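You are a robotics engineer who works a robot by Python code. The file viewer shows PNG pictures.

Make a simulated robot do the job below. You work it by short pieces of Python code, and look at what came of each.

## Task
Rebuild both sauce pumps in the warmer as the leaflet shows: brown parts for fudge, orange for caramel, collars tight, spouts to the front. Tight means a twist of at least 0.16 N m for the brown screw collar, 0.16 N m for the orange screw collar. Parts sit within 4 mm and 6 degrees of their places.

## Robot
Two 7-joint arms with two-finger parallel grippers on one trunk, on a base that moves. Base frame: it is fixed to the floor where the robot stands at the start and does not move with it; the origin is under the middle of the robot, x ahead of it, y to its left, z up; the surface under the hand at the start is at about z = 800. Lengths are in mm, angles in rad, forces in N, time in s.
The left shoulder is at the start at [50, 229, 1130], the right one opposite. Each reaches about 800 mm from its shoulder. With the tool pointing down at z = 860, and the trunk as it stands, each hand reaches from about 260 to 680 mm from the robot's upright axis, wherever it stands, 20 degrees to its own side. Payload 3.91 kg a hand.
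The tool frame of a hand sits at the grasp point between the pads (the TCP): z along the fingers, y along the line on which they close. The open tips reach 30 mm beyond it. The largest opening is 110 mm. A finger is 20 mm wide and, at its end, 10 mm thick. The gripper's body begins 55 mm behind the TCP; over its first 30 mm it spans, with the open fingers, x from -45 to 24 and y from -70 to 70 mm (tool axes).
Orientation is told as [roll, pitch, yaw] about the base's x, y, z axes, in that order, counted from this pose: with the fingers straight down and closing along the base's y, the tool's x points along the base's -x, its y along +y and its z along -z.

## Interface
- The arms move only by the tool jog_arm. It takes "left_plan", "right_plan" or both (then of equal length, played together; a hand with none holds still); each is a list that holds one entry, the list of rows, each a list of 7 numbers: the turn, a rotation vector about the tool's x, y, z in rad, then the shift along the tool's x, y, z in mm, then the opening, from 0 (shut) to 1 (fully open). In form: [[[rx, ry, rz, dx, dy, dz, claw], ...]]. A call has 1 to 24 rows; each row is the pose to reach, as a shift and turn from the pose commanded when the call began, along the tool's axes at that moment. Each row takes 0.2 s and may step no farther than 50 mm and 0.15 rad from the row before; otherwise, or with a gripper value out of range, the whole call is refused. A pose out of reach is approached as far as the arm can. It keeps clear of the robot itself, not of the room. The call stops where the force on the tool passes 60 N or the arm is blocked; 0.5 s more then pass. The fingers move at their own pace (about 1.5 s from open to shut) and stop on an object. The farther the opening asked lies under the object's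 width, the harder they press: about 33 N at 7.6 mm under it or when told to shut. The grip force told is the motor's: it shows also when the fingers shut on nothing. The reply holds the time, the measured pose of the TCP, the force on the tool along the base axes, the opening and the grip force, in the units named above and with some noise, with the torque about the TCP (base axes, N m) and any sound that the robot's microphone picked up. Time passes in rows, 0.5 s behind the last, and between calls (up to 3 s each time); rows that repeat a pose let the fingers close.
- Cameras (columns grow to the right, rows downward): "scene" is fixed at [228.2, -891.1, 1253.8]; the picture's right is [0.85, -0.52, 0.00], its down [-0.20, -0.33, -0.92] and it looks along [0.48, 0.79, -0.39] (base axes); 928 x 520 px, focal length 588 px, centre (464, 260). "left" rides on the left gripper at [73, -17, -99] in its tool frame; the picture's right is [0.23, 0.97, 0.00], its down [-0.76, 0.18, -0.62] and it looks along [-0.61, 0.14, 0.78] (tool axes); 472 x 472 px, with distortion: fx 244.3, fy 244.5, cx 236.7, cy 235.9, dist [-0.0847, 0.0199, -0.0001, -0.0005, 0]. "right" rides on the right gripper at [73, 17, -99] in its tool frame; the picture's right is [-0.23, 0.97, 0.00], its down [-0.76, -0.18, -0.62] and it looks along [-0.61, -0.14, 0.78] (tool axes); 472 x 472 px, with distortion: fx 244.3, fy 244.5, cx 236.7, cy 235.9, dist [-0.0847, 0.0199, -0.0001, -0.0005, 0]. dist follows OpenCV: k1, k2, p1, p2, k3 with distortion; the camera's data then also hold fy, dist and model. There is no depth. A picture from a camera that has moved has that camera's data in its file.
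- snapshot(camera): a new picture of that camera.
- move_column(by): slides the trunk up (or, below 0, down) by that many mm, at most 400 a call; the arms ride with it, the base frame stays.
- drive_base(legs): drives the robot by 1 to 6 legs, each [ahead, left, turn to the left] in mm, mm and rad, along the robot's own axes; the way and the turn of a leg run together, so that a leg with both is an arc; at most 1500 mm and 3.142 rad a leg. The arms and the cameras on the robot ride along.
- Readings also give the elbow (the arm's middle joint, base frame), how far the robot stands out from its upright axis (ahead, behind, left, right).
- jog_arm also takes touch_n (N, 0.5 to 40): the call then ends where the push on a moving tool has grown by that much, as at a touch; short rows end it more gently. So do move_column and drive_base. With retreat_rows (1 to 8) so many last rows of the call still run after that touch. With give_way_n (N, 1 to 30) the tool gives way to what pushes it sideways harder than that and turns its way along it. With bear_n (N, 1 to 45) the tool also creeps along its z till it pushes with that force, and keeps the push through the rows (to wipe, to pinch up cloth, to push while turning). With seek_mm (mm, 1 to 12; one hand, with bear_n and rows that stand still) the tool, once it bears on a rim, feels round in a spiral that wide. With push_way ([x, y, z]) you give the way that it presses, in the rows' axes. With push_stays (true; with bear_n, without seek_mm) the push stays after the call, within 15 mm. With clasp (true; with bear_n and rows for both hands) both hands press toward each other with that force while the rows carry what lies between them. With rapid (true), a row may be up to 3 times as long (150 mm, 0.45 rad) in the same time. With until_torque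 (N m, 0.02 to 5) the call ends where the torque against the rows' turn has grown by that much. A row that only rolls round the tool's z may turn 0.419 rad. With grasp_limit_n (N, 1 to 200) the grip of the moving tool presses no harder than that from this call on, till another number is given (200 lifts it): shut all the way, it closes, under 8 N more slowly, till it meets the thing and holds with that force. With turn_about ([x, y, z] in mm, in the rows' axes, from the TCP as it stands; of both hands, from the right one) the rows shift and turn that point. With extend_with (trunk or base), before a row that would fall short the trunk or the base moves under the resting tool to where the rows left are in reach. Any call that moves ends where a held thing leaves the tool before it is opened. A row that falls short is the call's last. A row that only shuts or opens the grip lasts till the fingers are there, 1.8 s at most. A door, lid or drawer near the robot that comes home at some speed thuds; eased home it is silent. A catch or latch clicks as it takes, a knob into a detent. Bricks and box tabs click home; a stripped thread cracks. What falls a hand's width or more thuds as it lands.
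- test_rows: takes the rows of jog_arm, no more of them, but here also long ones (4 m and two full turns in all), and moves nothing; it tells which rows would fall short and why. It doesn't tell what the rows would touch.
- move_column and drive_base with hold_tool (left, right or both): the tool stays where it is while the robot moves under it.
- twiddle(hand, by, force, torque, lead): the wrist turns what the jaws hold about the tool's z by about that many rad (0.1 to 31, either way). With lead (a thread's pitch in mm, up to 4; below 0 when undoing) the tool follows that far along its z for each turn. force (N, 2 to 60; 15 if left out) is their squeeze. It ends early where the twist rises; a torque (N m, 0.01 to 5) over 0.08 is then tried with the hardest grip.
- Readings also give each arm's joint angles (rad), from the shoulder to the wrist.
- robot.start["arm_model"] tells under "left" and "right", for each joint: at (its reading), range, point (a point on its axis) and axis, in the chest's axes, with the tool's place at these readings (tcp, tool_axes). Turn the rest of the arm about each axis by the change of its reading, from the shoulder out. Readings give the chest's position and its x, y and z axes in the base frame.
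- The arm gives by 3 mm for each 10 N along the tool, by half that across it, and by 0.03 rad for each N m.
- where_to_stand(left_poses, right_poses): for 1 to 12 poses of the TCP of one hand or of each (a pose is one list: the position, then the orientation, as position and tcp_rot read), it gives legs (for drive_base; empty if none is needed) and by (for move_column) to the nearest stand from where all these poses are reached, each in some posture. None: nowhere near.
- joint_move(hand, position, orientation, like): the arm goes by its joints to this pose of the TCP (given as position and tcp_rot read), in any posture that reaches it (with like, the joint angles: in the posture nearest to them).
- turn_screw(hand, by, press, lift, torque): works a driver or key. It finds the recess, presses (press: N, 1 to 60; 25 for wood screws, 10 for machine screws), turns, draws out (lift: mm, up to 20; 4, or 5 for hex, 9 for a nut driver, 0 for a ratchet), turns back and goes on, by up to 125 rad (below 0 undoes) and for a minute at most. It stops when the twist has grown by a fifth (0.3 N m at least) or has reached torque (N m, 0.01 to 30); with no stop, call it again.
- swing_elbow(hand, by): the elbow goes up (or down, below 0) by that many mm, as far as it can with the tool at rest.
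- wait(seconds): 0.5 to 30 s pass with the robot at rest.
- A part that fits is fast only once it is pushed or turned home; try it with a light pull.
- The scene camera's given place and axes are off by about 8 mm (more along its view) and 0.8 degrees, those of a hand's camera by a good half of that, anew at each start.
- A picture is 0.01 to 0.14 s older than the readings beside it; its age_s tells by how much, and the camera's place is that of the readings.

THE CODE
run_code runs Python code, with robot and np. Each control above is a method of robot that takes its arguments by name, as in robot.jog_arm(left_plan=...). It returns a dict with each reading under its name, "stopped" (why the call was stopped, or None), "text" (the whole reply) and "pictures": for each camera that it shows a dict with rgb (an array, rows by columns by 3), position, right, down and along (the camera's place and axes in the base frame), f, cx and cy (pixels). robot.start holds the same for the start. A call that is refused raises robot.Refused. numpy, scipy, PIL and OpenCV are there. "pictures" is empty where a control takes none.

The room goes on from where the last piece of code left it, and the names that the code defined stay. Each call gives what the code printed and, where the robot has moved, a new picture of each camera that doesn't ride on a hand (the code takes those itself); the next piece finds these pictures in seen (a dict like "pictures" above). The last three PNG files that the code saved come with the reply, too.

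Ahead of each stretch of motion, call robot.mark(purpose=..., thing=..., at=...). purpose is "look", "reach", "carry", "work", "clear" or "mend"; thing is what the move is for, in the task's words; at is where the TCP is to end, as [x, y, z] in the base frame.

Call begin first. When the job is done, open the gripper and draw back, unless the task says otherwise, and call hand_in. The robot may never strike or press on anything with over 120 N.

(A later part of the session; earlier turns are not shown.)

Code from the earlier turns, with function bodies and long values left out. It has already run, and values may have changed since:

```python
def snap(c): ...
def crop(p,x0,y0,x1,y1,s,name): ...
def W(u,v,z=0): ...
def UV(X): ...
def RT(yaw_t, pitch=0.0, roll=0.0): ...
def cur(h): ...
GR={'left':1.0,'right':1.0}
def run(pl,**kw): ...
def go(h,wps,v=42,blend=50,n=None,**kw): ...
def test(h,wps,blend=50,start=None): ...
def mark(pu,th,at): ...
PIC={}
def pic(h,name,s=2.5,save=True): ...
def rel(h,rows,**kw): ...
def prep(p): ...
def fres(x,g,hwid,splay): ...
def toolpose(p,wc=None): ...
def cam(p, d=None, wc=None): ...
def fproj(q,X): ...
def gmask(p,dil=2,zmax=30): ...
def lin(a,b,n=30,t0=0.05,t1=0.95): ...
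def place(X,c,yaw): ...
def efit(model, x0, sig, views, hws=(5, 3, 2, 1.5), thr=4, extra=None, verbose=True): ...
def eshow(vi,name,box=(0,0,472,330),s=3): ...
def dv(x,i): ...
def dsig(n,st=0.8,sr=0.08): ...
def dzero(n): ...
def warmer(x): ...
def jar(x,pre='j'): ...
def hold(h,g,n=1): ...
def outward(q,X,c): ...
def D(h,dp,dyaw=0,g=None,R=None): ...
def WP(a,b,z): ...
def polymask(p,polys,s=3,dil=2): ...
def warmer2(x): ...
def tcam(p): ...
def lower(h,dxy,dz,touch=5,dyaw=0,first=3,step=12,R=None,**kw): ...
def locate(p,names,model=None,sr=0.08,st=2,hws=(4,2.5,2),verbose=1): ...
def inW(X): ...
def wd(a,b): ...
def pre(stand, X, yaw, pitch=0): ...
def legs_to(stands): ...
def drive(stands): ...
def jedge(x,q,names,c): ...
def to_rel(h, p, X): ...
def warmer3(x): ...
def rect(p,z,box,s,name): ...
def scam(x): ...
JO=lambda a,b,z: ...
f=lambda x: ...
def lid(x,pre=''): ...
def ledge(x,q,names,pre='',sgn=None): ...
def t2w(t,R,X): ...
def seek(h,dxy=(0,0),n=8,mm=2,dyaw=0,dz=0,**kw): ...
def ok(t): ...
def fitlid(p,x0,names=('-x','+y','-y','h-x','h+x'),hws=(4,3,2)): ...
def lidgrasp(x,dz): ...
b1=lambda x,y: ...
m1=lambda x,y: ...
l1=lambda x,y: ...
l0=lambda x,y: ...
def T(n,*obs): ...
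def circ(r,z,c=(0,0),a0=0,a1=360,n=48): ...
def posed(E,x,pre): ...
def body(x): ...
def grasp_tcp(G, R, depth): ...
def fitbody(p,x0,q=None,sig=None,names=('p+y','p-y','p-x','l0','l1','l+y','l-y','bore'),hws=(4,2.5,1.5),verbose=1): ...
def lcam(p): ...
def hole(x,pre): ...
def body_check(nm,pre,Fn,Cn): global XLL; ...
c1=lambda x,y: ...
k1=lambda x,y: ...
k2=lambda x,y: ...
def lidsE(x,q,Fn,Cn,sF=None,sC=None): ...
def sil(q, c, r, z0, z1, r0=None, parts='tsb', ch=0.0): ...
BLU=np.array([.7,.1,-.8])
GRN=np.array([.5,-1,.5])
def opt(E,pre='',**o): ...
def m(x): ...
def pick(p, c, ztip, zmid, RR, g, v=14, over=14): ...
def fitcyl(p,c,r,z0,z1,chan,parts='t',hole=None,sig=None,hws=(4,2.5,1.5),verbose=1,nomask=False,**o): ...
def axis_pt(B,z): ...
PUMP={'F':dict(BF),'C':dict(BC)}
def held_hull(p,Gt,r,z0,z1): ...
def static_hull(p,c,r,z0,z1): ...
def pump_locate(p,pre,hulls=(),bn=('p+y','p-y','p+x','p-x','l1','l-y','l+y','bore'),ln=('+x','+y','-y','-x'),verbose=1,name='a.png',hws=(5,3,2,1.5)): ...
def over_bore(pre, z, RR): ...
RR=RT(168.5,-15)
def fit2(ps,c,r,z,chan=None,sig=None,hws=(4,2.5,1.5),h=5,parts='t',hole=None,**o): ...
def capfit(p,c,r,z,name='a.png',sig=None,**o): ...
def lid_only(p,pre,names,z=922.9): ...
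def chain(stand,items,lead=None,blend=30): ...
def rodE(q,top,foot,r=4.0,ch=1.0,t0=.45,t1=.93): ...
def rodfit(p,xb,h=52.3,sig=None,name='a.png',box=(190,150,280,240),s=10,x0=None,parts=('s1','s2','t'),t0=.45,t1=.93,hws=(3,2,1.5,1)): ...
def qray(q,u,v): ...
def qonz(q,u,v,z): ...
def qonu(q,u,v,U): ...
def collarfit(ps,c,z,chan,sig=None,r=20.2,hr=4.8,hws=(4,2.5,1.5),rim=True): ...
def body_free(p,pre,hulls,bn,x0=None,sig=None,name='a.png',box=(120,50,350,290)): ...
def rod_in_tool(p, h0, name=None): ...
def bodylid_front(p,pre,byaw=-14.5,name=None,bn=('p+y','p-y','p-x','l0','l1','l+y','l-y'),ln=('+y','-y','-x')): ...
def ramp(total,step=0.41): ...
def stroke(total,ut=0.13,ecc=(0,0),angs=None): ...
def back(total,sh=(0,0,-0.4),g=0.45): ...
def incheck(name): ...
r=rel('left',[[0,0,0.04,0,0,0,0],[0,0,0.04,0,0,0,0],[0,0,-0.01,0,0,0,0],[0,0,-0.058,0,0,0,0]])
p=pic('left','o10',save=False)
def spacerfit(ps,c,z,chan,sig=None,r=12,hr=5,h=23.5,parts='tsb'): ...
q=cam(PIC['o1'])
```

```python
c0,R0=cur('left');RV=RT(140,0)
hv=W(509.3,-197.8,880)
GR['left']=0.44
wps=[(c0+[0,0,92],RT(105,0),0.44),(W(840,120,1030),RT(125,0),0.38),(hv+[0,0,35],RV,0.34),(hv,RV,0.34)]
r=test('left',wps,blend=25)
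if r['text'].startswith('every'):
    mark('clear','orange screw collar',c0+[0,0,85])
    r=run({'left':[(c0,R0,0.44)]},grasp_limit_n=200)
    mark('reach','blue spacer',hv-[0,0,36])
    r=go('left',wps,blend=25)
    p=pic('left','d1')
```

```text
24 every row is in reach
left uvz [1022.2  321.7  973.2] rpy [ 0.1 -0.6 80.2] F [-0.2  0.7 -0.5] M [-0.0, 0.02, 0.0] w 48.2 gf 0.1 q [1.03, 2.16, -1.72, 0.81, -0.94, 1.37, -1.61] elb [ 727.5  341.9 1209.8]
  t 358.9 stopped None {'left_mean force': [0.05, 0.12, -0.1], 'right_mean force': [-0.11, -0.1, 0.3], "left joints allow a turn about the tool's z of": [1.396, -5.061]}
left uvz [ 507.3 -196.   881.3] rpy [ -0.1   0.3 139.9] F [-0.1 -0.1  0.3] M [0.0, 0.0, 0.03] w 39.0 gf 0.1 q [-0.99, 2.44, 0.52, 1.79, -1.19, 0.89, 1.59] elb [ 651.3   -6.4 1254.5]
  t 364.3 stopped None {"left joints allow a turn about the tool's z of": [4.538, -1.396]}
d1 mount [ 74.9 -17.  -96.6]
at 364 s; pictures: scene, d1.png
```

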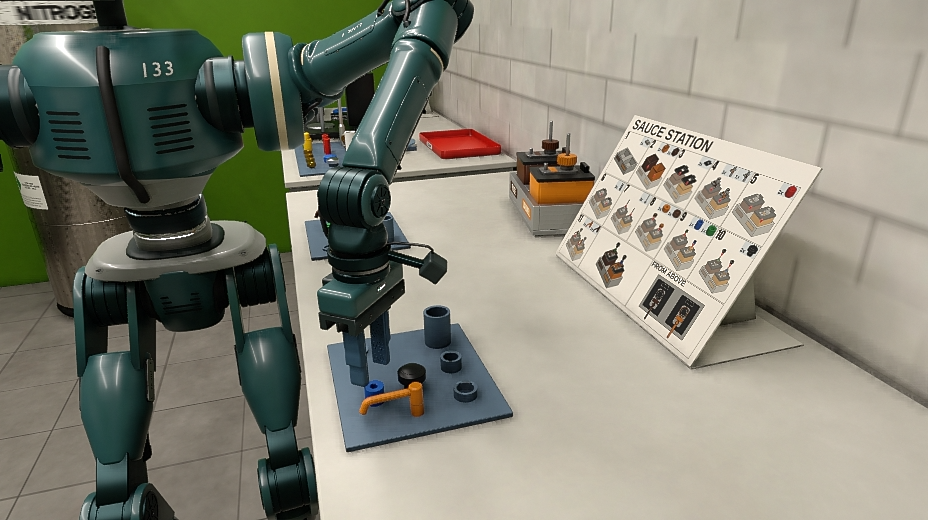

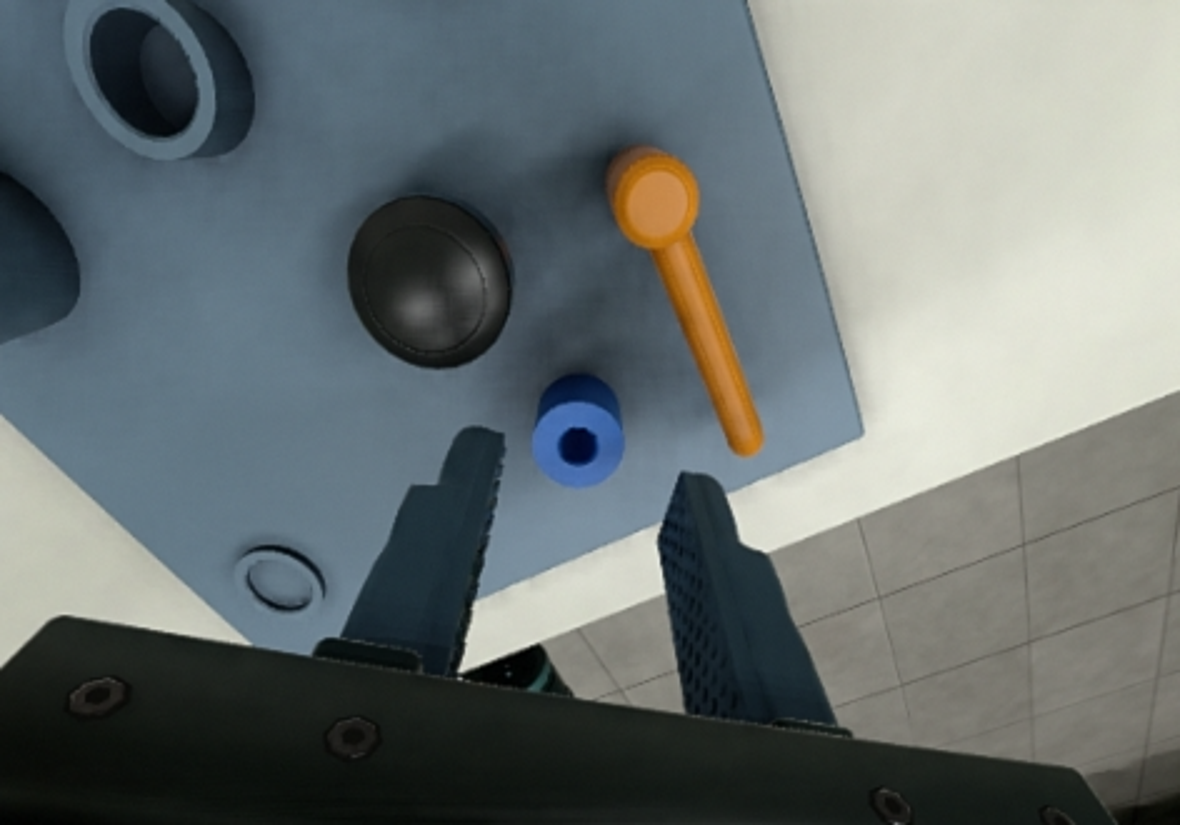

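```python
def spacerfit(ps,c,z,chan,sig=None,r=12,hr=5.45,z0=805,parts='tsb'):
    for p in ps: p.pop('mask',None)
    def m(x):
        out=[]
        for p in ps:
            q=cam(p);E=opt(sil(q,(x['u'],x['v']),x['r'],z0,x['z'],parts=parts),chan=chan)
            E['h']=(circ(x['hr'],x['z'],(x['u'],x['v']),n=30),dict(pol=1))
            out.append((q,E))
        return out
    return efit(m,dict(u=c[0],v=c[1],z=z,r=r,hr=hr),sig or dict(u=3,v=3,z=2,r=1,hr=1),ps,hws=(4,2.5,1.5))
x=spacerfit([PIC['o1']],(509.3,-197.8),827,BLU)
x=spacerfit([p],(509.3,-197.8),827,BLU)
eshow(0,'a.png',(195,135,275,215),10)
c0,_=cur('left');test('left',[(c0-[0,0,38],RV,0.32)])
```

```text
u=508.66(0.14)  v=-198.09(0.10)  z=826.78(0.31)  r=12.07(0.07)  hr=5.42(0.07)
n 109 med|r| 0.09
u=509.04(0.16)  v=-195.01(0.10)  z=827.15(0.47)  r=12.03(0.08)  hr=5.40(0.07)
n 110 med|r| 0.12
3 every row is in reach
at 364 s; pictures: scene, a.png
```

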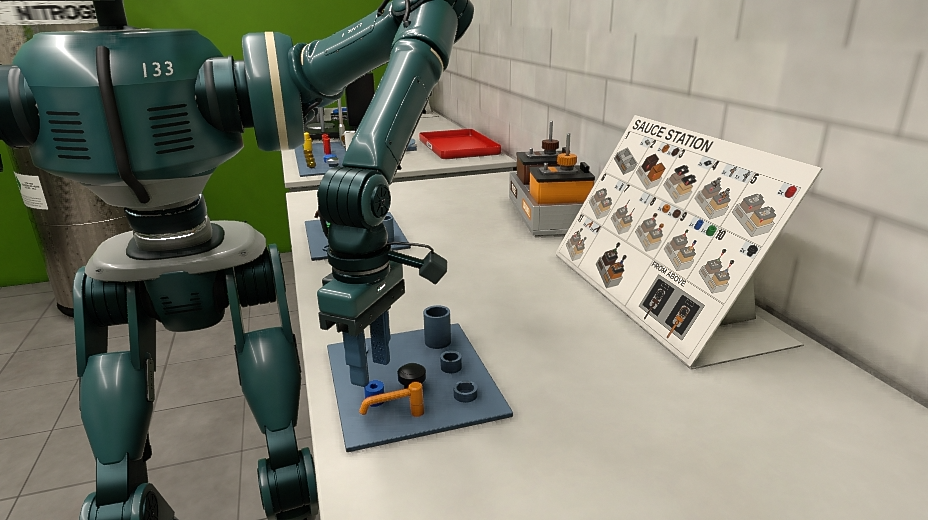

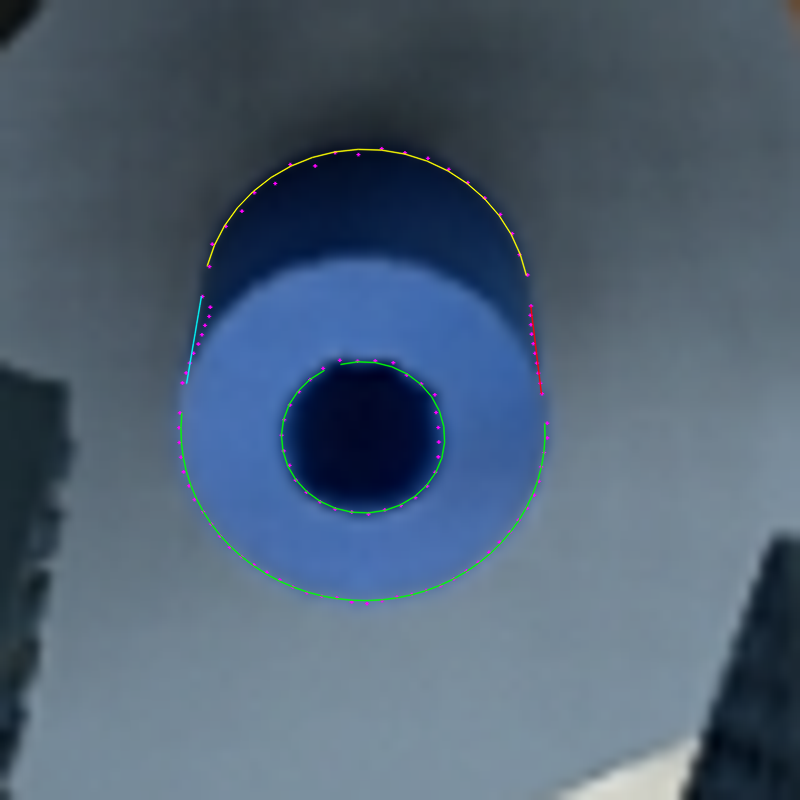

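```python
r=pick(p,(x['u'],x['v']),813,820,RV,0.32,v=14)
p=pic('left','d2',save=False)
x=spacerfit([p],(509,-196),827,BLU,sig=dict(u=3,v=3,z=0.5))
eshow(0,'a.png',(190,150,290,250),9)
t,R=toolpose(p);GD=R.T@(np.array([x['u'],x['v'],x['z']])-t);print('spacer top in tool',GD)
c0,_=cur('left');RV2=RT(165,0)
tg=W(1021.6-9,321.4+2,1005.8+22+14)-RV2@GD;print(UV(tg))
wps=[(c0+[0,0,70],RV,0.),(W(850,120,1045),RT(157,0),0.),(tg,RV2,0.)]
r=test('left',wps,blend=45)
```

```text
left uvz [ 510.1 -196.2  844.3] rpy [  0.1  -0.2 139.9] F [-0.2  0.3  0.4] M [0.02, -0.0, -0.02] w 22.5 gf 32.8 q [-1.08, 2.46, 0.5, 1.76, -1.23, 0.81, 1.6] elb [ 647.7  -17.6 1239.1]
  t 366.0 stopped None {"left joints allow a turn about the tool's z of": [4.538, -1.396]}
d2 mount [ 74.  -16.6 -96.6]
u=509.53(0.11)  v=-196.23(0.07)  z=827.59(0.17)
n 62 med|r| 0.12
spacer top in tool [-0.8  0.2 15.5]
[1013.4  323.4 1057.3]
22 every row is in reach
at 366 s; pictures: scene, a.png
```

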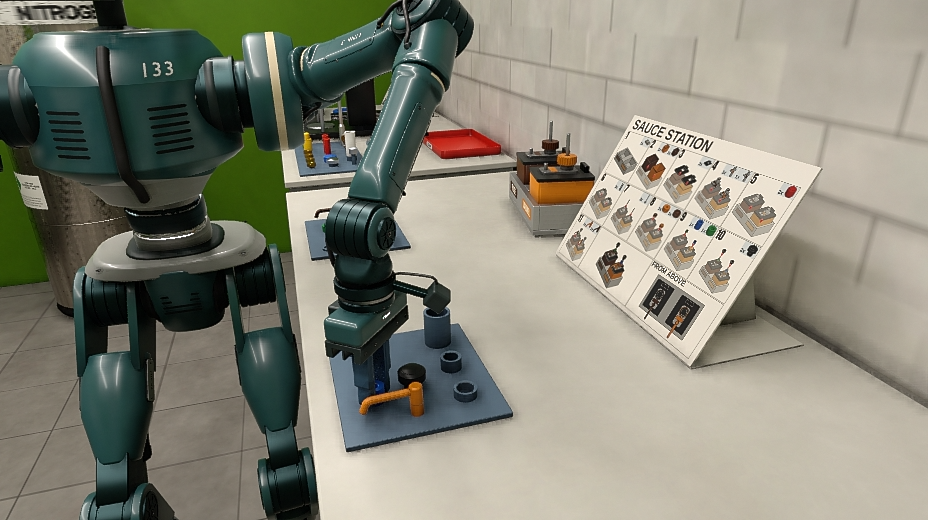

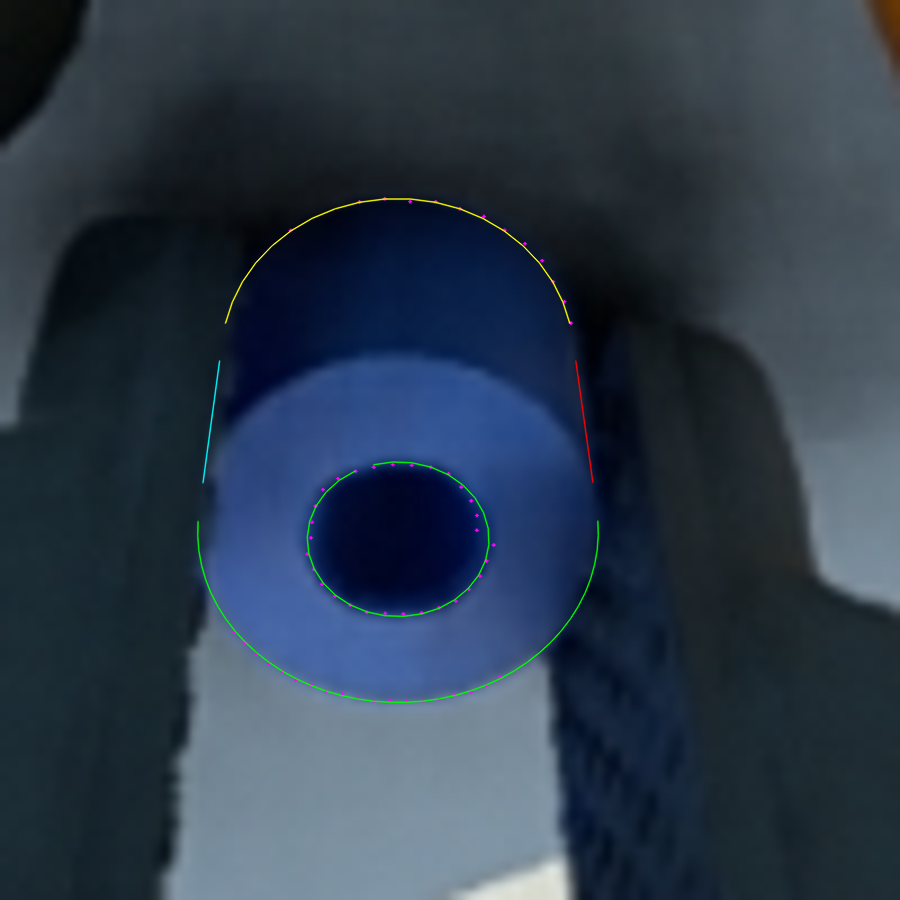

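```python
GD=np.array([-0.8,0.2,15.7])
tg=W(1021.6-14,321.4+3,1005.8+22+14)-RV2@GD
wps=[(c0+[0,0,70],RV,0.),(W(850,120,1045),RT(157,0),0.),(tg,RV2,0.)]
mark('carry','blue spacer',W(1022,321,996))
r=go('left',wps,blend=45)
p=pic('left','d3',save=False)
def pump_locate2(p,pre,hulls=(),bn=('p+y','p-y','p+x','p-x','l1','l-y','l+y'),ln=('+x','+y','-y'),name='c.png',box=(130,20,350,250),top=1007):
    B=PUMP[pre];hs=list(hulls)+[static_hull(p,(B['bu'],B['bv']),22.5,939,958),static_hull(p,(B['bu'],B['bv']),6,958,top)]
    x=pump_locate(p,pre,hs,bn=bn,ln=ln,name=None)
    if name: eshow(0,name,box,4.5)
    return x
xb=pump_locate2(p,'C',[held_hull(p,GD,12.5,-22,0)])
rC=rodfit(p,xb,h=52.5,box=(190,100,290,200),s=9,t0=.5)
t,R=toolpose(p);c=t+R@GD
rod=np.array([xb['bu']+rC['du'],xb['bv']+rC['dv'],xb['bz']+23.5+52.5]);print(c,rod-c+[0,0,22])
```

```text
left uvz [1006.8  326.8 1055.6] rpy [  0.3  -0.1 165.1] F [0.4 0.  0.5] M [-0.02, -0.0, -0.02] w 22.8 gf 33.6 q [0.95, 2.27, -1.48, 0.83, -1.01, 1.55, -0.12] elb [ 706.9  353.9 1242.7]
  t 371.1 stopped None {"left joints allow a turn about the tool's z of": [2.967, -3.316]}
d3 mount [ 72.6 -16.7 -99.8]
bu=1021.95(0.12)  bv=320.41(0.20)  bz=929.77(0.30)  byaw=-12.34(0.33)  lu=1011.22(0.08)  lv=322.87(0.07)  lz=923.25(0.26)  lyaw=-12.86(0.11)
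n 135 med|r| 0.1
du=0.26(0.12)  dv=0.16(0.08)  fu=-0.04(0.69)  fv=0.62(0.29)  r=3.94(0.05)
n 57 med|r| 0.08
[1005.7  326.6 1040.3] [ 16.5  -6.  -12.5]
at 371 s; pictures: scene, c.png, a.png
```

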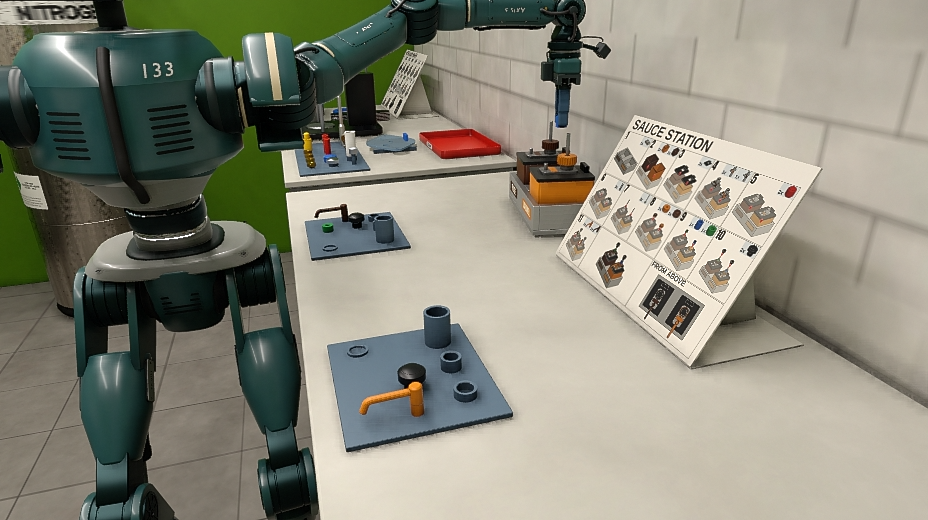

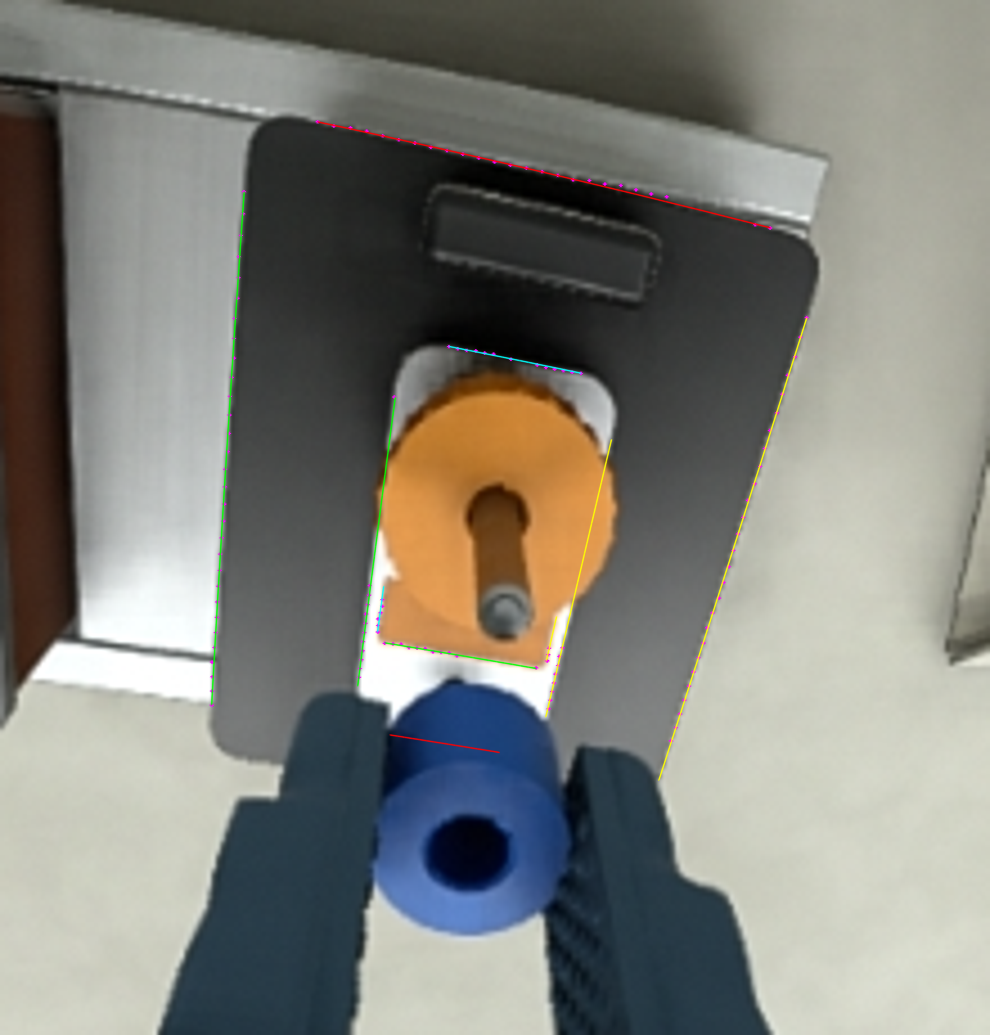

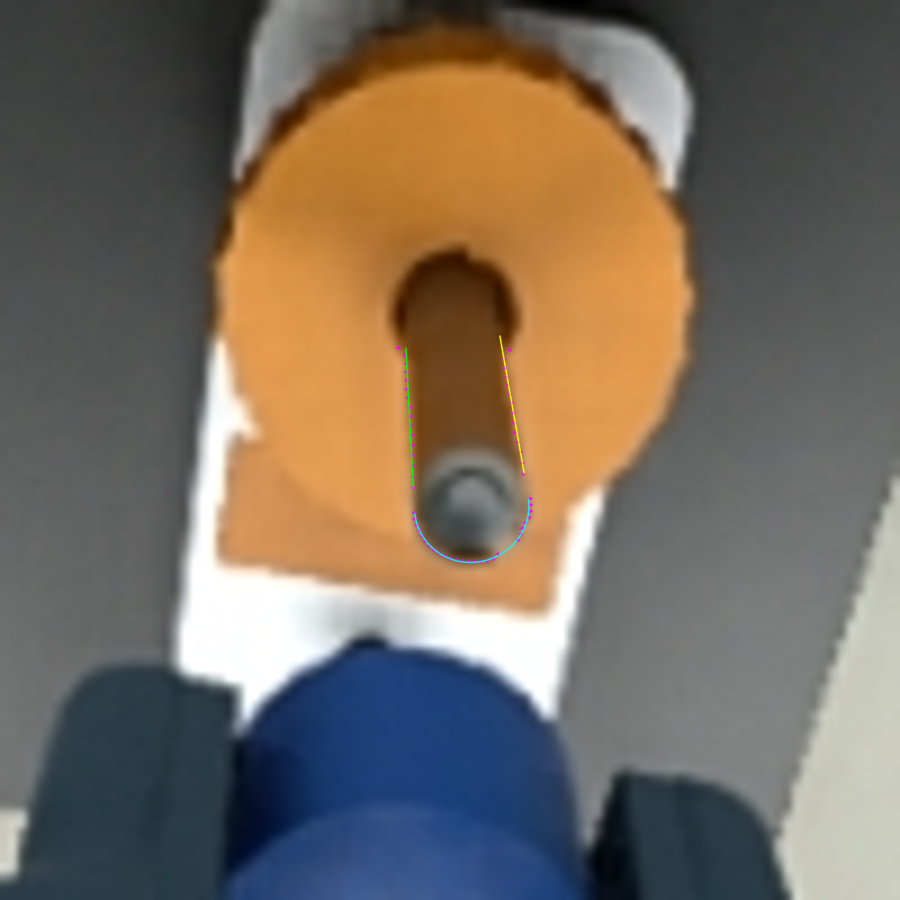

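```python
d=rod-c+[0,0,22];c0,_=cur('left')
ps=[(c0+W(d[0]*0.7,d[1]*0.7,-2),RV2,0.),(c0+W(d[0],d[1],-6),RV2,0.)]+[(c0+W(d[0],d[1],-z),RV2,0.) for z in (16,31,46,62)]
r=run({'left':ps},touch_n=3)
p=pic('left','d4',save=False)
xb=pump_locate2(p,'C',[held_hull(p,GD,12.5,-22,0)],box=(110,40,360,290))
t,R=toolpose(p);c=t+R@GD;print(c,'spacer foot above plate',c[2]-22-xb['bz'],c[:2]-[xb['bu'],xb['bv']])
```

```text
left uvz [1023.6  321.2  994.8] rpy [ -0.1   0.1 165.2] F [-0.1  0.1  0.4] M [-0.01, 0.01, -0.02] w 22.8 gf 33.2 q [1.05, 2.17, -1.62, 0.78, -1.02, 1.45, -0.12] elb [ 723.1  344.1 1213.8]
  t 375.0 stopped stopped in row 6 (left hand): the force on the tool changed by as much as was asked; the commanded pose now lies on the row's line, as far along as the tool got {"left joints allow a turn about the tool's z of": [2.793, -3.316], 'stopped in row 6 (left hand)': "the force on the tool changed by as much as was asked; the commanded pose now lies on the row's line, as far along as the tool got"}
d4 mount [ 73.5 -16.9 -98.3]
bu=1022.28(0.12)  bv=321.57(0.18)  bz=929.49(0.25)  byaw=-12.48(0.53)  lu=1011.49(0.06)  lv=323.79(0.06)  lz=922.97(0.18)  lyaw=-12.93(0.09)
n 100 med|r| 0.09
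[1022.9  321.1  978.8] spacer foot above plate 27.338198153192252 [ 0.6 -0.5]
at 375 s; pictures: scene, c.png
```

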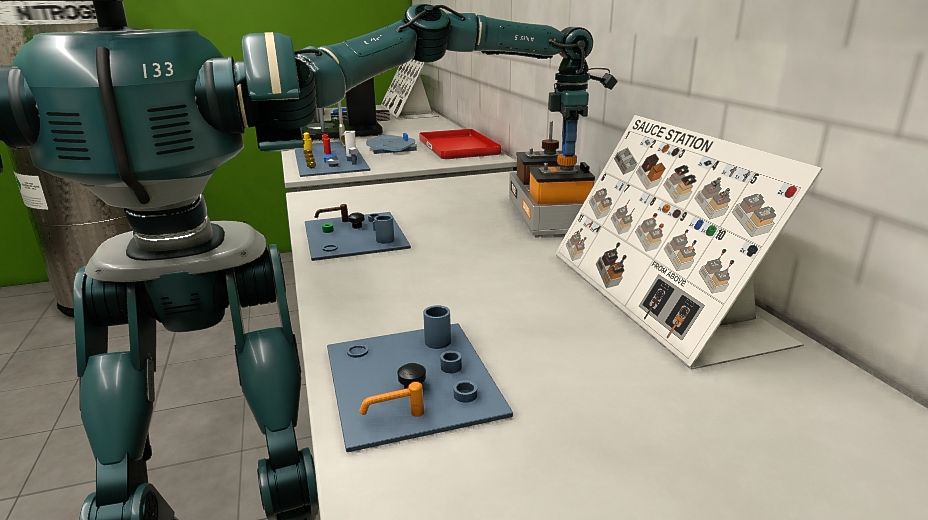

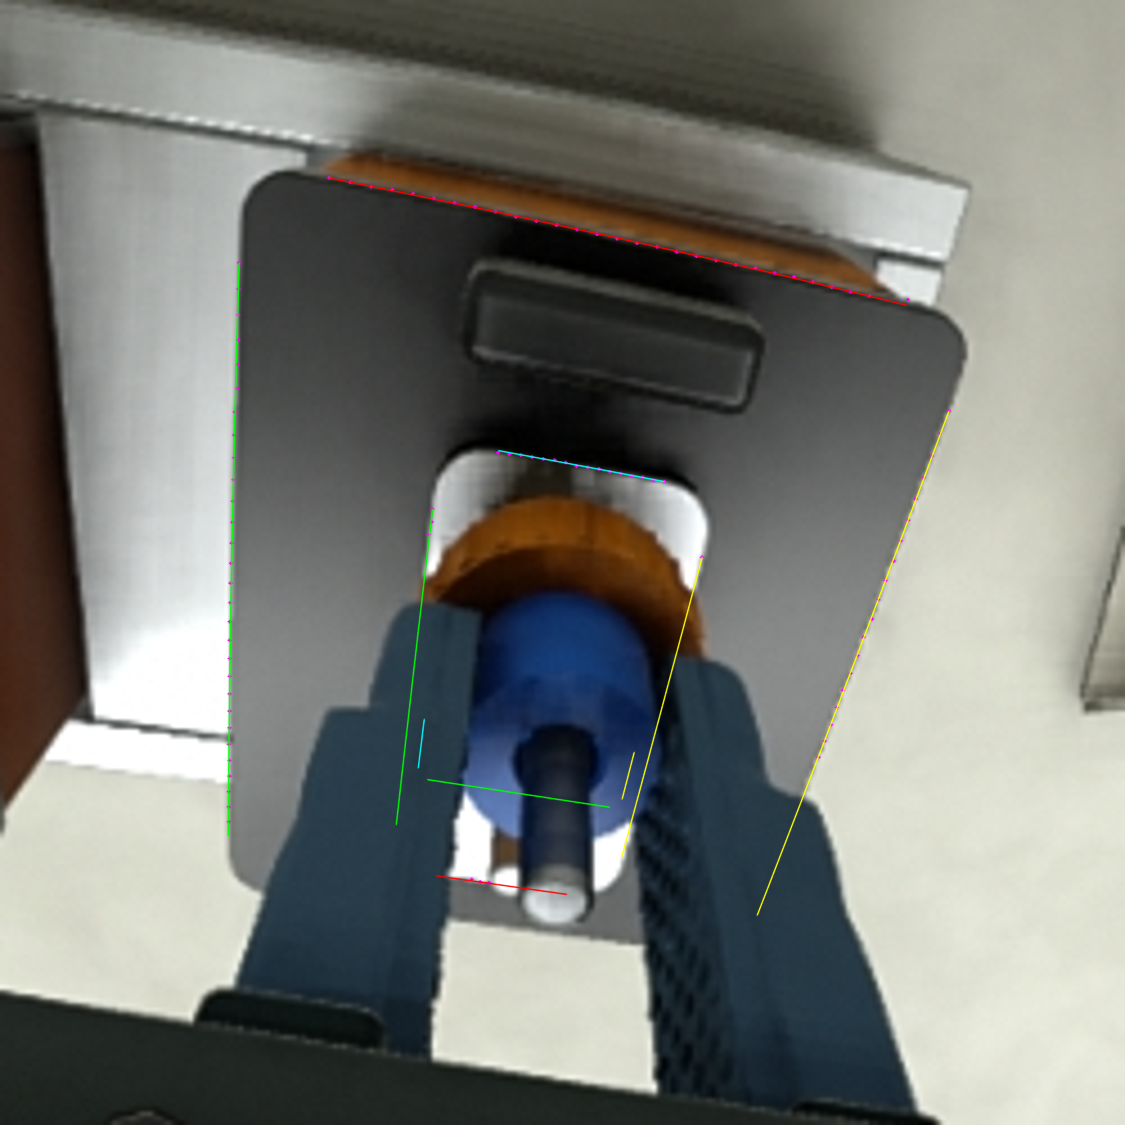

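```python
PUMP['C'].update(bu=1022.0,bv=321.2,byaw=-12.4)
xg=spacerfit([PIC['k1_']],(511.8,440.9),820,GRN,sig=dict(u=3,v=3,z=2),parts='tsb')
eshow(0,'a.png',(120,150,200,230),8)
c0,R0=cur('left')
lead=[(c0+[0,0,60],R0,0.34),(W(860,130,1030),RR,0.34)]
for S in (730,745,760):
  for yaw in (168.5,150):
    R_=RT(yaw,-15);hv=grasp_tcp((511.8,440.9,845),R_,30);hk=grasp_tcp((576.7,447.2,855),R_,30)
    a=chain((228,S,-90),[(hv,yaw,-15),(hv-[0,0,36],yaw,-15),(hv+[0,0,30],yaw,-15),((850,460,1045),168.5,-15),((1043,470,1060),168.5,-15),((1043,470,990),168.5,-15)],lead)
    b=chain((228,S,-90),[(hk,yaw,-15),(hk-[0,0,36],yaw,-15),(hk+[0,0,30],yaw,-15),((850,460,1045),168.5,-15),((1043,470,1070),168.5,-15)],lead)
    print(S,yaw,a[:150],'|',b[:150])
```

```text
u=510.75(0.13)  v=441.71(0.29)  z=820.00(2.00)
n 13 med|r| 0.16
730 168.5 left hand would fall short: row 10, 11, 12, 13, 14 (row 10: joint 4 at its end (1 is at the shoulder); short by 62.0 mm and 0.0 rad; another posture o | every row is in reach
730 150 left hand would fall short: row 9, 10, 11, 12, 13, 14, 15 (row 9: joint 4 at its end (1 is at the shoulder); short by 7.0 mm and 0.0 rad; another post | left hand would fall short: row 11, 12, 13, 14 (row 11: joint 4 at its end (1 is at the shoulder); short by 10.0 mm and 0.017 rad; another posture of 
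745 168.5 left hand would fall short: row 10, 11, 12 (row 10: joint 4 at its end (1 is at the shoulder); short by 43.0 mm and 0.0 rad; another posture of the ar | every row is in reach
745 150 left hand would fall short: row 10, 11, 12, 13, 14 (row 10: joint 4 at its end (1 is at the shoulder); short by 54.0 mm and 0.035 rad; another posture | every row is in reach
760 168.5 every row is in reach | every row is in reach
760 150 left hand would fall short: row 10, 11, 12 (row 10: joint 4 at its end (1 is at the shoulder); short by 33.0 mm and 0.017 rad; another posture of the  | every row is in reach
at 375 s; pictures: scene, a.png
```

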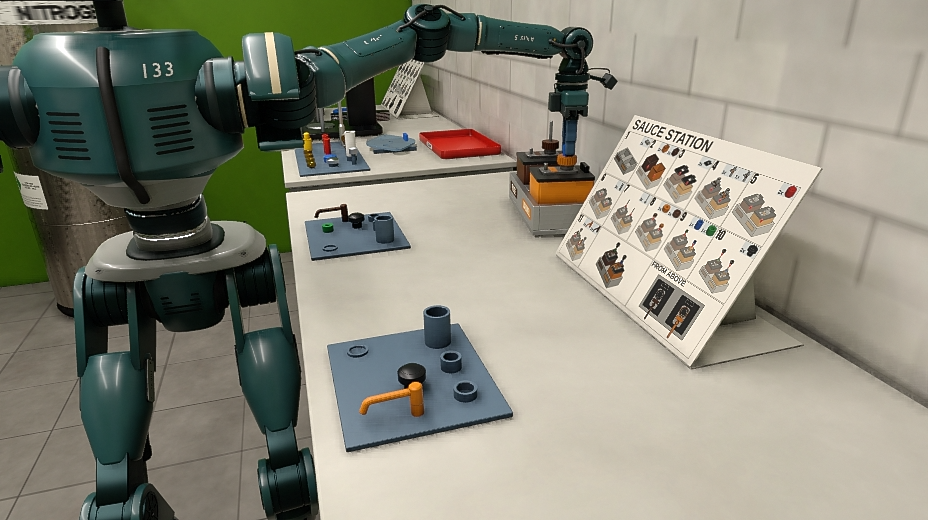

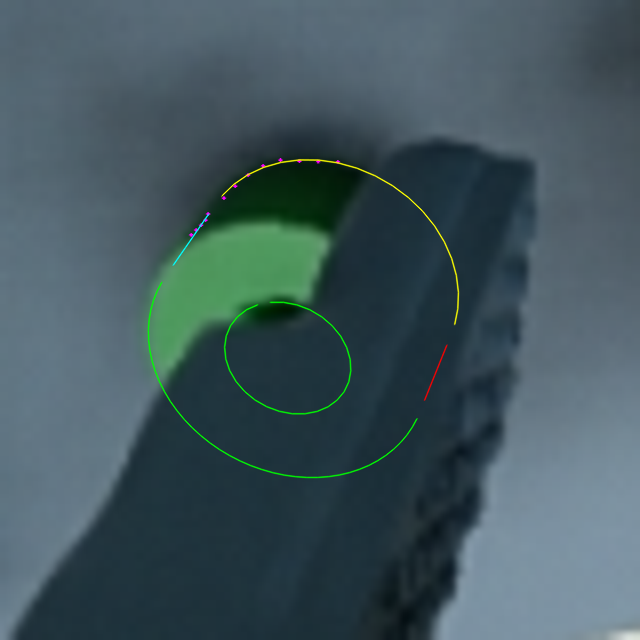

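```python
lead=[(c0+[0,0,60],R0,0.34),(W(860,110,1020),RR,0.34),(W(640,-60,930),RR,0.34)]
for S in (735,745,755,768):
  for yaw in (168.5,180):
    R_=RT(yaw,-15);hv=grasp_tcp((511.8,440.9,845),R_,30);hk=grasp_tcp((576.7,447.2,855),R_,30)
    a=chain((228,S,-90),[(hv,yaw,-15),(hv-[0,0,36],yaw,-15),(hv+[0,0,30],yaw,-15),((600,440,930),yaw,-15),((850,460,1045),168.5,-15),((1043,470,1070),168.5,-15),((1043,470,990),168.5,-15)],lead)
    print(S,yaw,a[:200])
```

```text
735 168.5 every row is in reach
735 180 every row is in reach
745 168.5 every row is in reach
745 180 every row is in reach
755 168.5 every row is in reach
755 180 every row is in reach
768 168.5 every row is in reach
768 180 every row is in reach
at 375 s; pictures: scene
```

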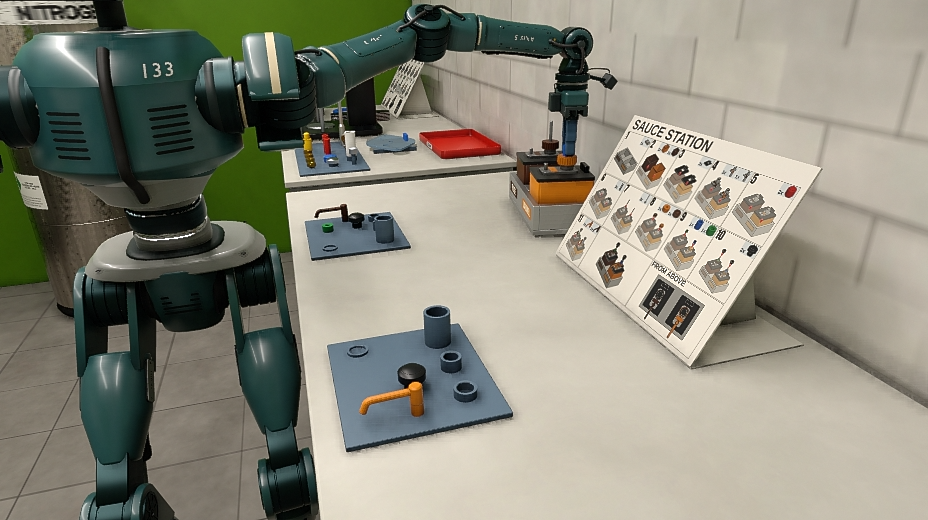

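```python
SB3=(229,748,-90)
hv=grasp_tcp((511,441.3,848),RR,30)
p1,R1=pre(SB3,hv,168.5,-15);print(UV(p1))
GR['left']=0.34
wps=[(c0+[0,0,68],R0,0.34),(W(860,110,1020),RR,0.34),(W(640,-55,935),RR,0.34),(p1,R1,0.34)]
r=test('left',wps,blend=28)
if r['text'].startswith('every'):
    mark('clear','blue spacer',c0+[0,0,62])
    r=run({'left':[(c0,R0,0.34)]})
    mark('reach','green spacer',W(hv[0],hv[1],838))
    r=go('left',wps,blend=28)
    if not r['stopped']:
        r=drive([SB3])
        p=pic('left','g1')
        x=spacerfit([p],(511,441.3),820,GRN)
        eshow(0,'a.png',(195,135,275,215),10)
```

```text
[502.8 -47.9 877. ]
21 every row is in reach
left uvz [1022.6  321.4  993.5] rpy [ -0.1   0.1 165.2] F [ 0.   0.2 -0.8] M [0.02, 0.04, 0.03] w 37.2 gf 0.0 q [1.05, 2.17, -1.62, 0.78, -1.02, 1.45, -0.12] elb [ 722.7  346.1 1212.7]
  t 375.5 stopped None {'left_mean force': [0.08, 0.09, 0.57], 'right_mean force': [0.02, -0.03, -0.03], "left joints allow a turn about the tool's z of": [2.793, -3.316]}
left uvz [504.6 -48.  877.6] rpy [ -0.1  15.  168.5] F [ 0.4 -0.3 -0.3] M [-0.04, -0.0, 0.0] w 37.2 gf 0.1 q [-0.88, 2.35, 0.46, 2.41, -1.78, 1.1, 2.82] elb [ 669.5   25.8 1258.2]
  t 380.3 stopped None {"left joints allow a turn about the tool's z of": [5.76, -0.175]}
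legs [[-490.66, 0.18, 0.0]] stand [ 228.6  748.5 1132.8] -89.9
left uvz [505.7 444.  877.4] rpy [ -0.1  15.  168.5] F [-0.4 -0.6  0.4] M [0.01, 0.02, -0.01] w 37.2 gf 0.2 q [-0.88, 2.35, 0.45, 2.41, -1.78, 1.09, 2.82] elb [ 673.1  515.6 1259. ]
  t 383.4 stopped None {}
g1 mount [ 72.  -16.4 -99.2]
u=510.10(0.22)  v=440.63(0.08)  z=812.89(1.12)  r=12.48(0.11)  hr=5.41(0.08)
n 110 med|r| 0.15
at 383 s; pictures: scene, g1.png, a.png
```

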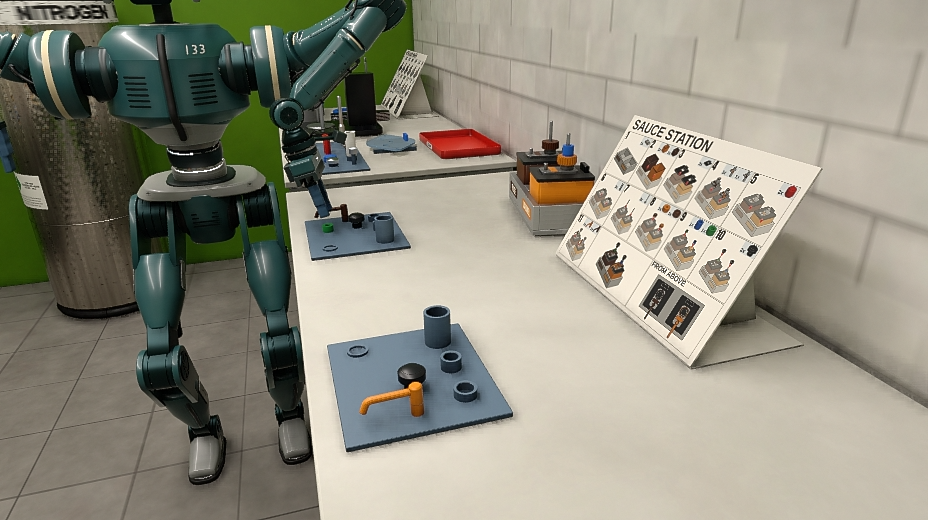

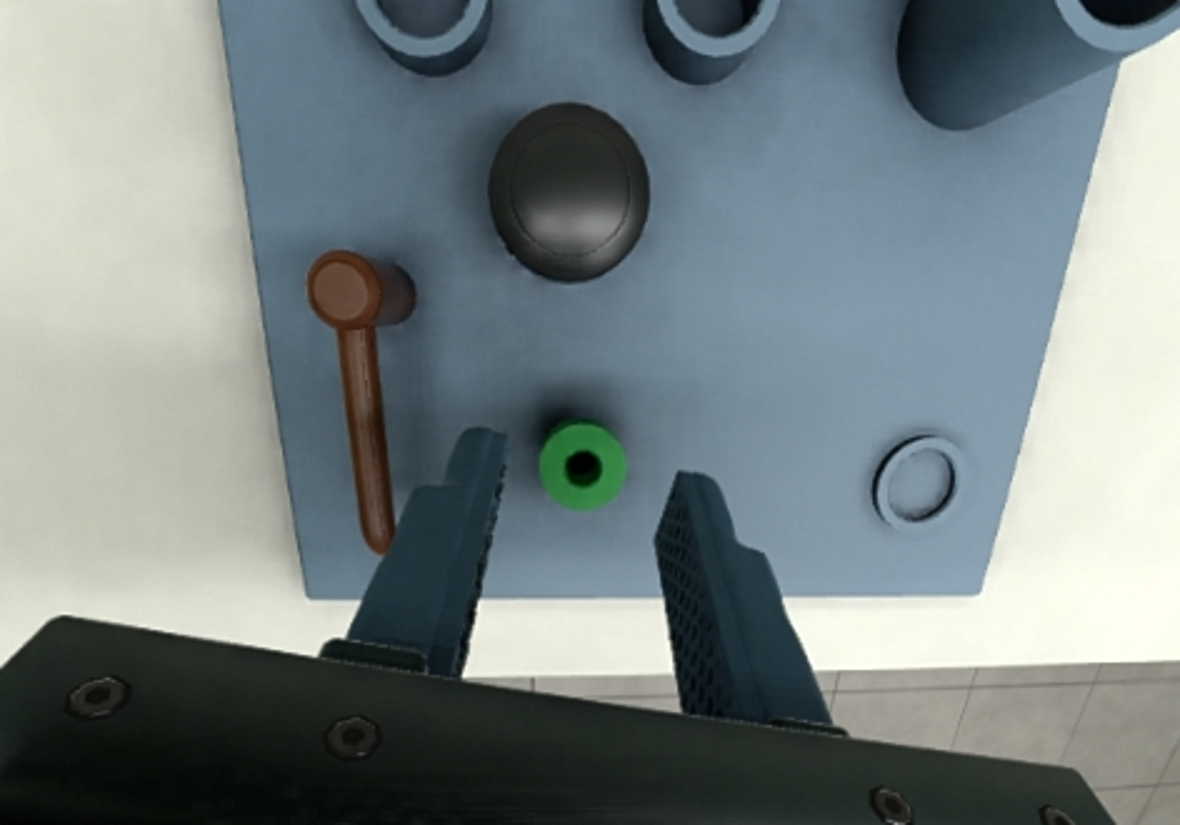

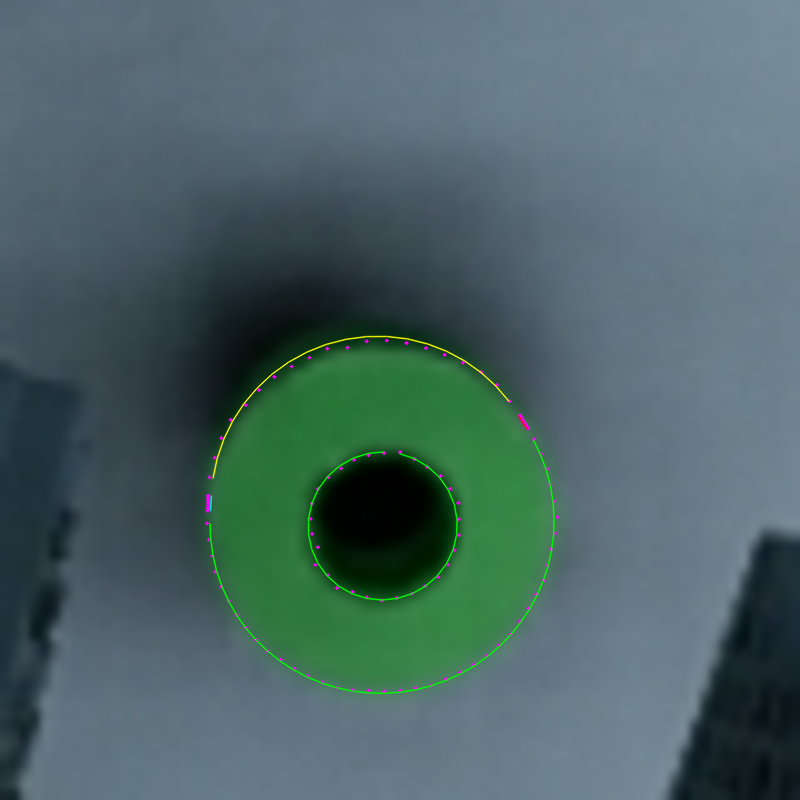

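```python
def topfit(p,c,z,chan,r=12.03,hr=5.35,sig=None,foot=False):
    p.pop('mask',None);q=cam(p)
    def m(x):
        E={'t':(circ(x['r'],x['z'],(x['u'],x['v']),n=60),dict(chan=chan)),'h':(circ(hr,x['z'],(x['u'],x['v']),n=30),dict(pol=1))}
        if foot: E.update(opt(sil(q,(x['u'],x['v']),x['r'],805,x['z'],parts='b'),chan=chan))
        return [(q,E)]
    return efit(m,dict(u=c[0],v=c[1],z=z,r=r),sig or dict(u=3,v=3,z=3),[p],hws=(3,2,1.5))
x=topfit(PIC['k1_'],(510.7,441.7),820,np.array([0,-1.,0]),foot=False,sig=dict(u=0.2,v=0.2,z=3));eshow(0,'b.png',(120,150,200,230),8)
x=topfit(p,(511,440.6),819.5,GRN);eshow(0,'a.png',(195,145,275,225),10)
s=snap('scene');crop(s,305,190,375,250,12,'c.png')
```

```text
u=510.76(0.19)  v=441.73(0.20)  z=818.46(0.56)
n 7 med|r| 0.12
u=512.28(0.16)  v=441.20(0.07)  z=821.66(0.65)
n 90 med|r| 0.16
at 383 s; pictures: b.png, a.png, c.png
```

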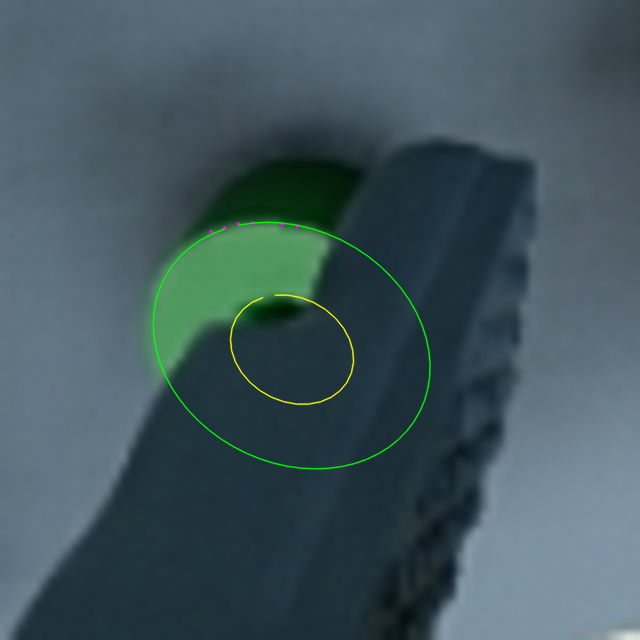

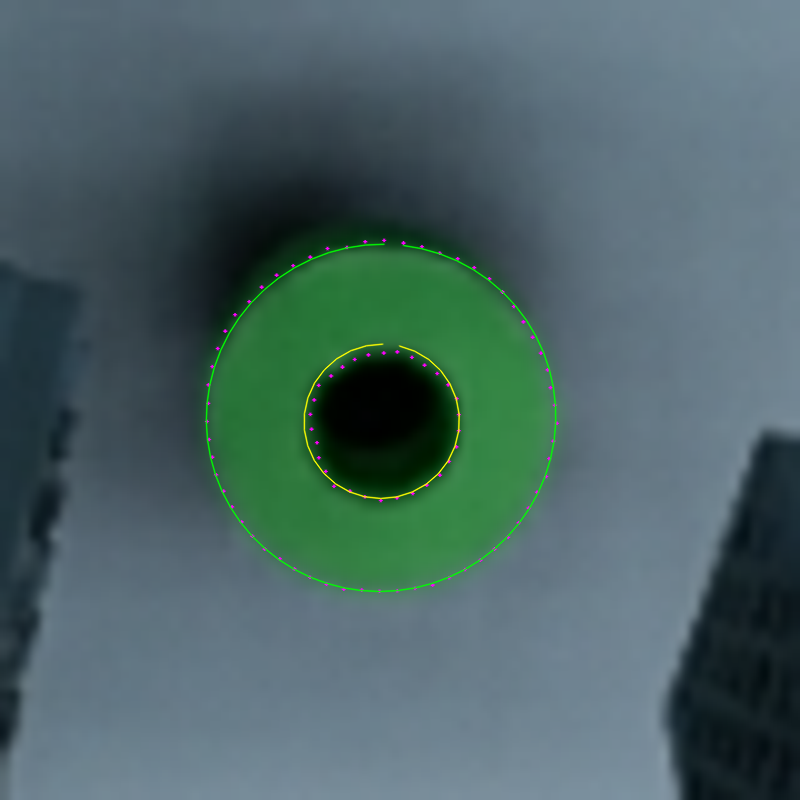

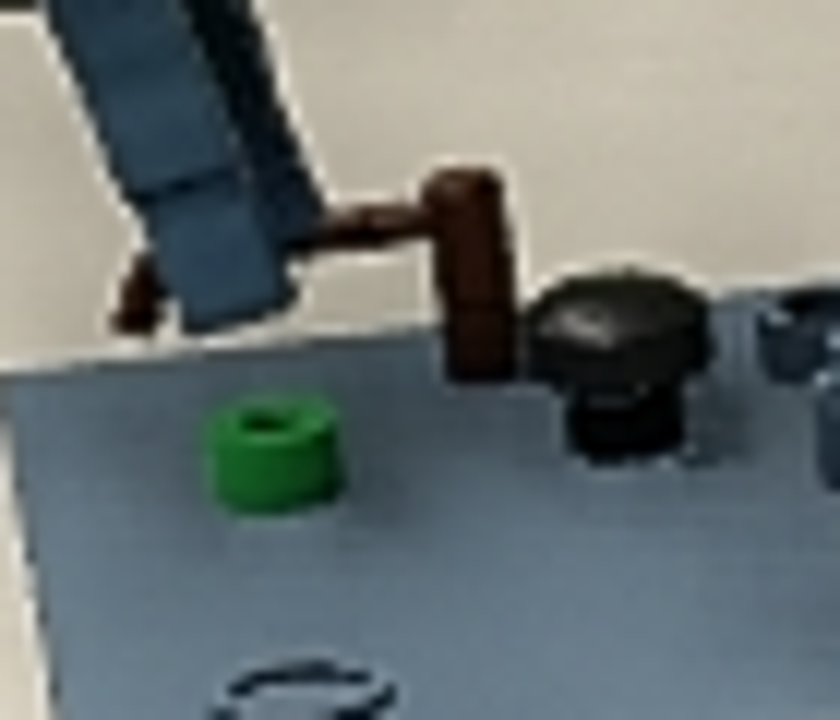

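```python
RG=RT(165,-15)
r=pick(p,(511.6,441.0),810.5,814.5,RG,0.32,v=14)
p=pic('left','g2',save=False)
x=topfit(p,(511.6,441),819,GRN,sig=dict(u=3,v=3,z=0.3));eshow(0,'a.png',(190,150,290,250),9)
t,R=toolpose(p);GD=R.T@(np.array([x['u'],x['v'],x['z']])-t);print('spacer top in tool',GD)
c0,_=cur('left')
tg=W(1050.7-15,469+3.5,1005.8+14+15)-RG@GD;print(UV(tg))
wps=[(c0+[0,0,62],RG,0.),(W(600,440,935),RG,0.),(W(850,460,1045),RG,0.),(tg,RG,0.)]
r=test('left',wps,blend=35)
```

```text
left uvz [506.3 442.3 840.6] rpy [  0.  15. 165.] F [-0.  -0.2  0.5] M [-0.0, -0.02, -0.01] w 23.1 gf 33.1 q [-1.02, 2.38, 0.44, 2.37, -1.92, 1.04, 2.85] elb [ 663.7  493.2 1238.4]
  t 386.2 stopped None {"left joints allow a turn about the tool's z of": [5.934, -0.175]}
g2 mount [ 73.8 -14.9 -98.4]
u=512.28(0.11)  v=439.36(0.10)  z=819.25(0.29)
n 53 med|r| 0.3
spacer top in tool [ 0.4  0.2 22. ]
[1029.9  474.3 1056. ]
17 every row is in reach
at 386 s; pictures: scene, a.png
```

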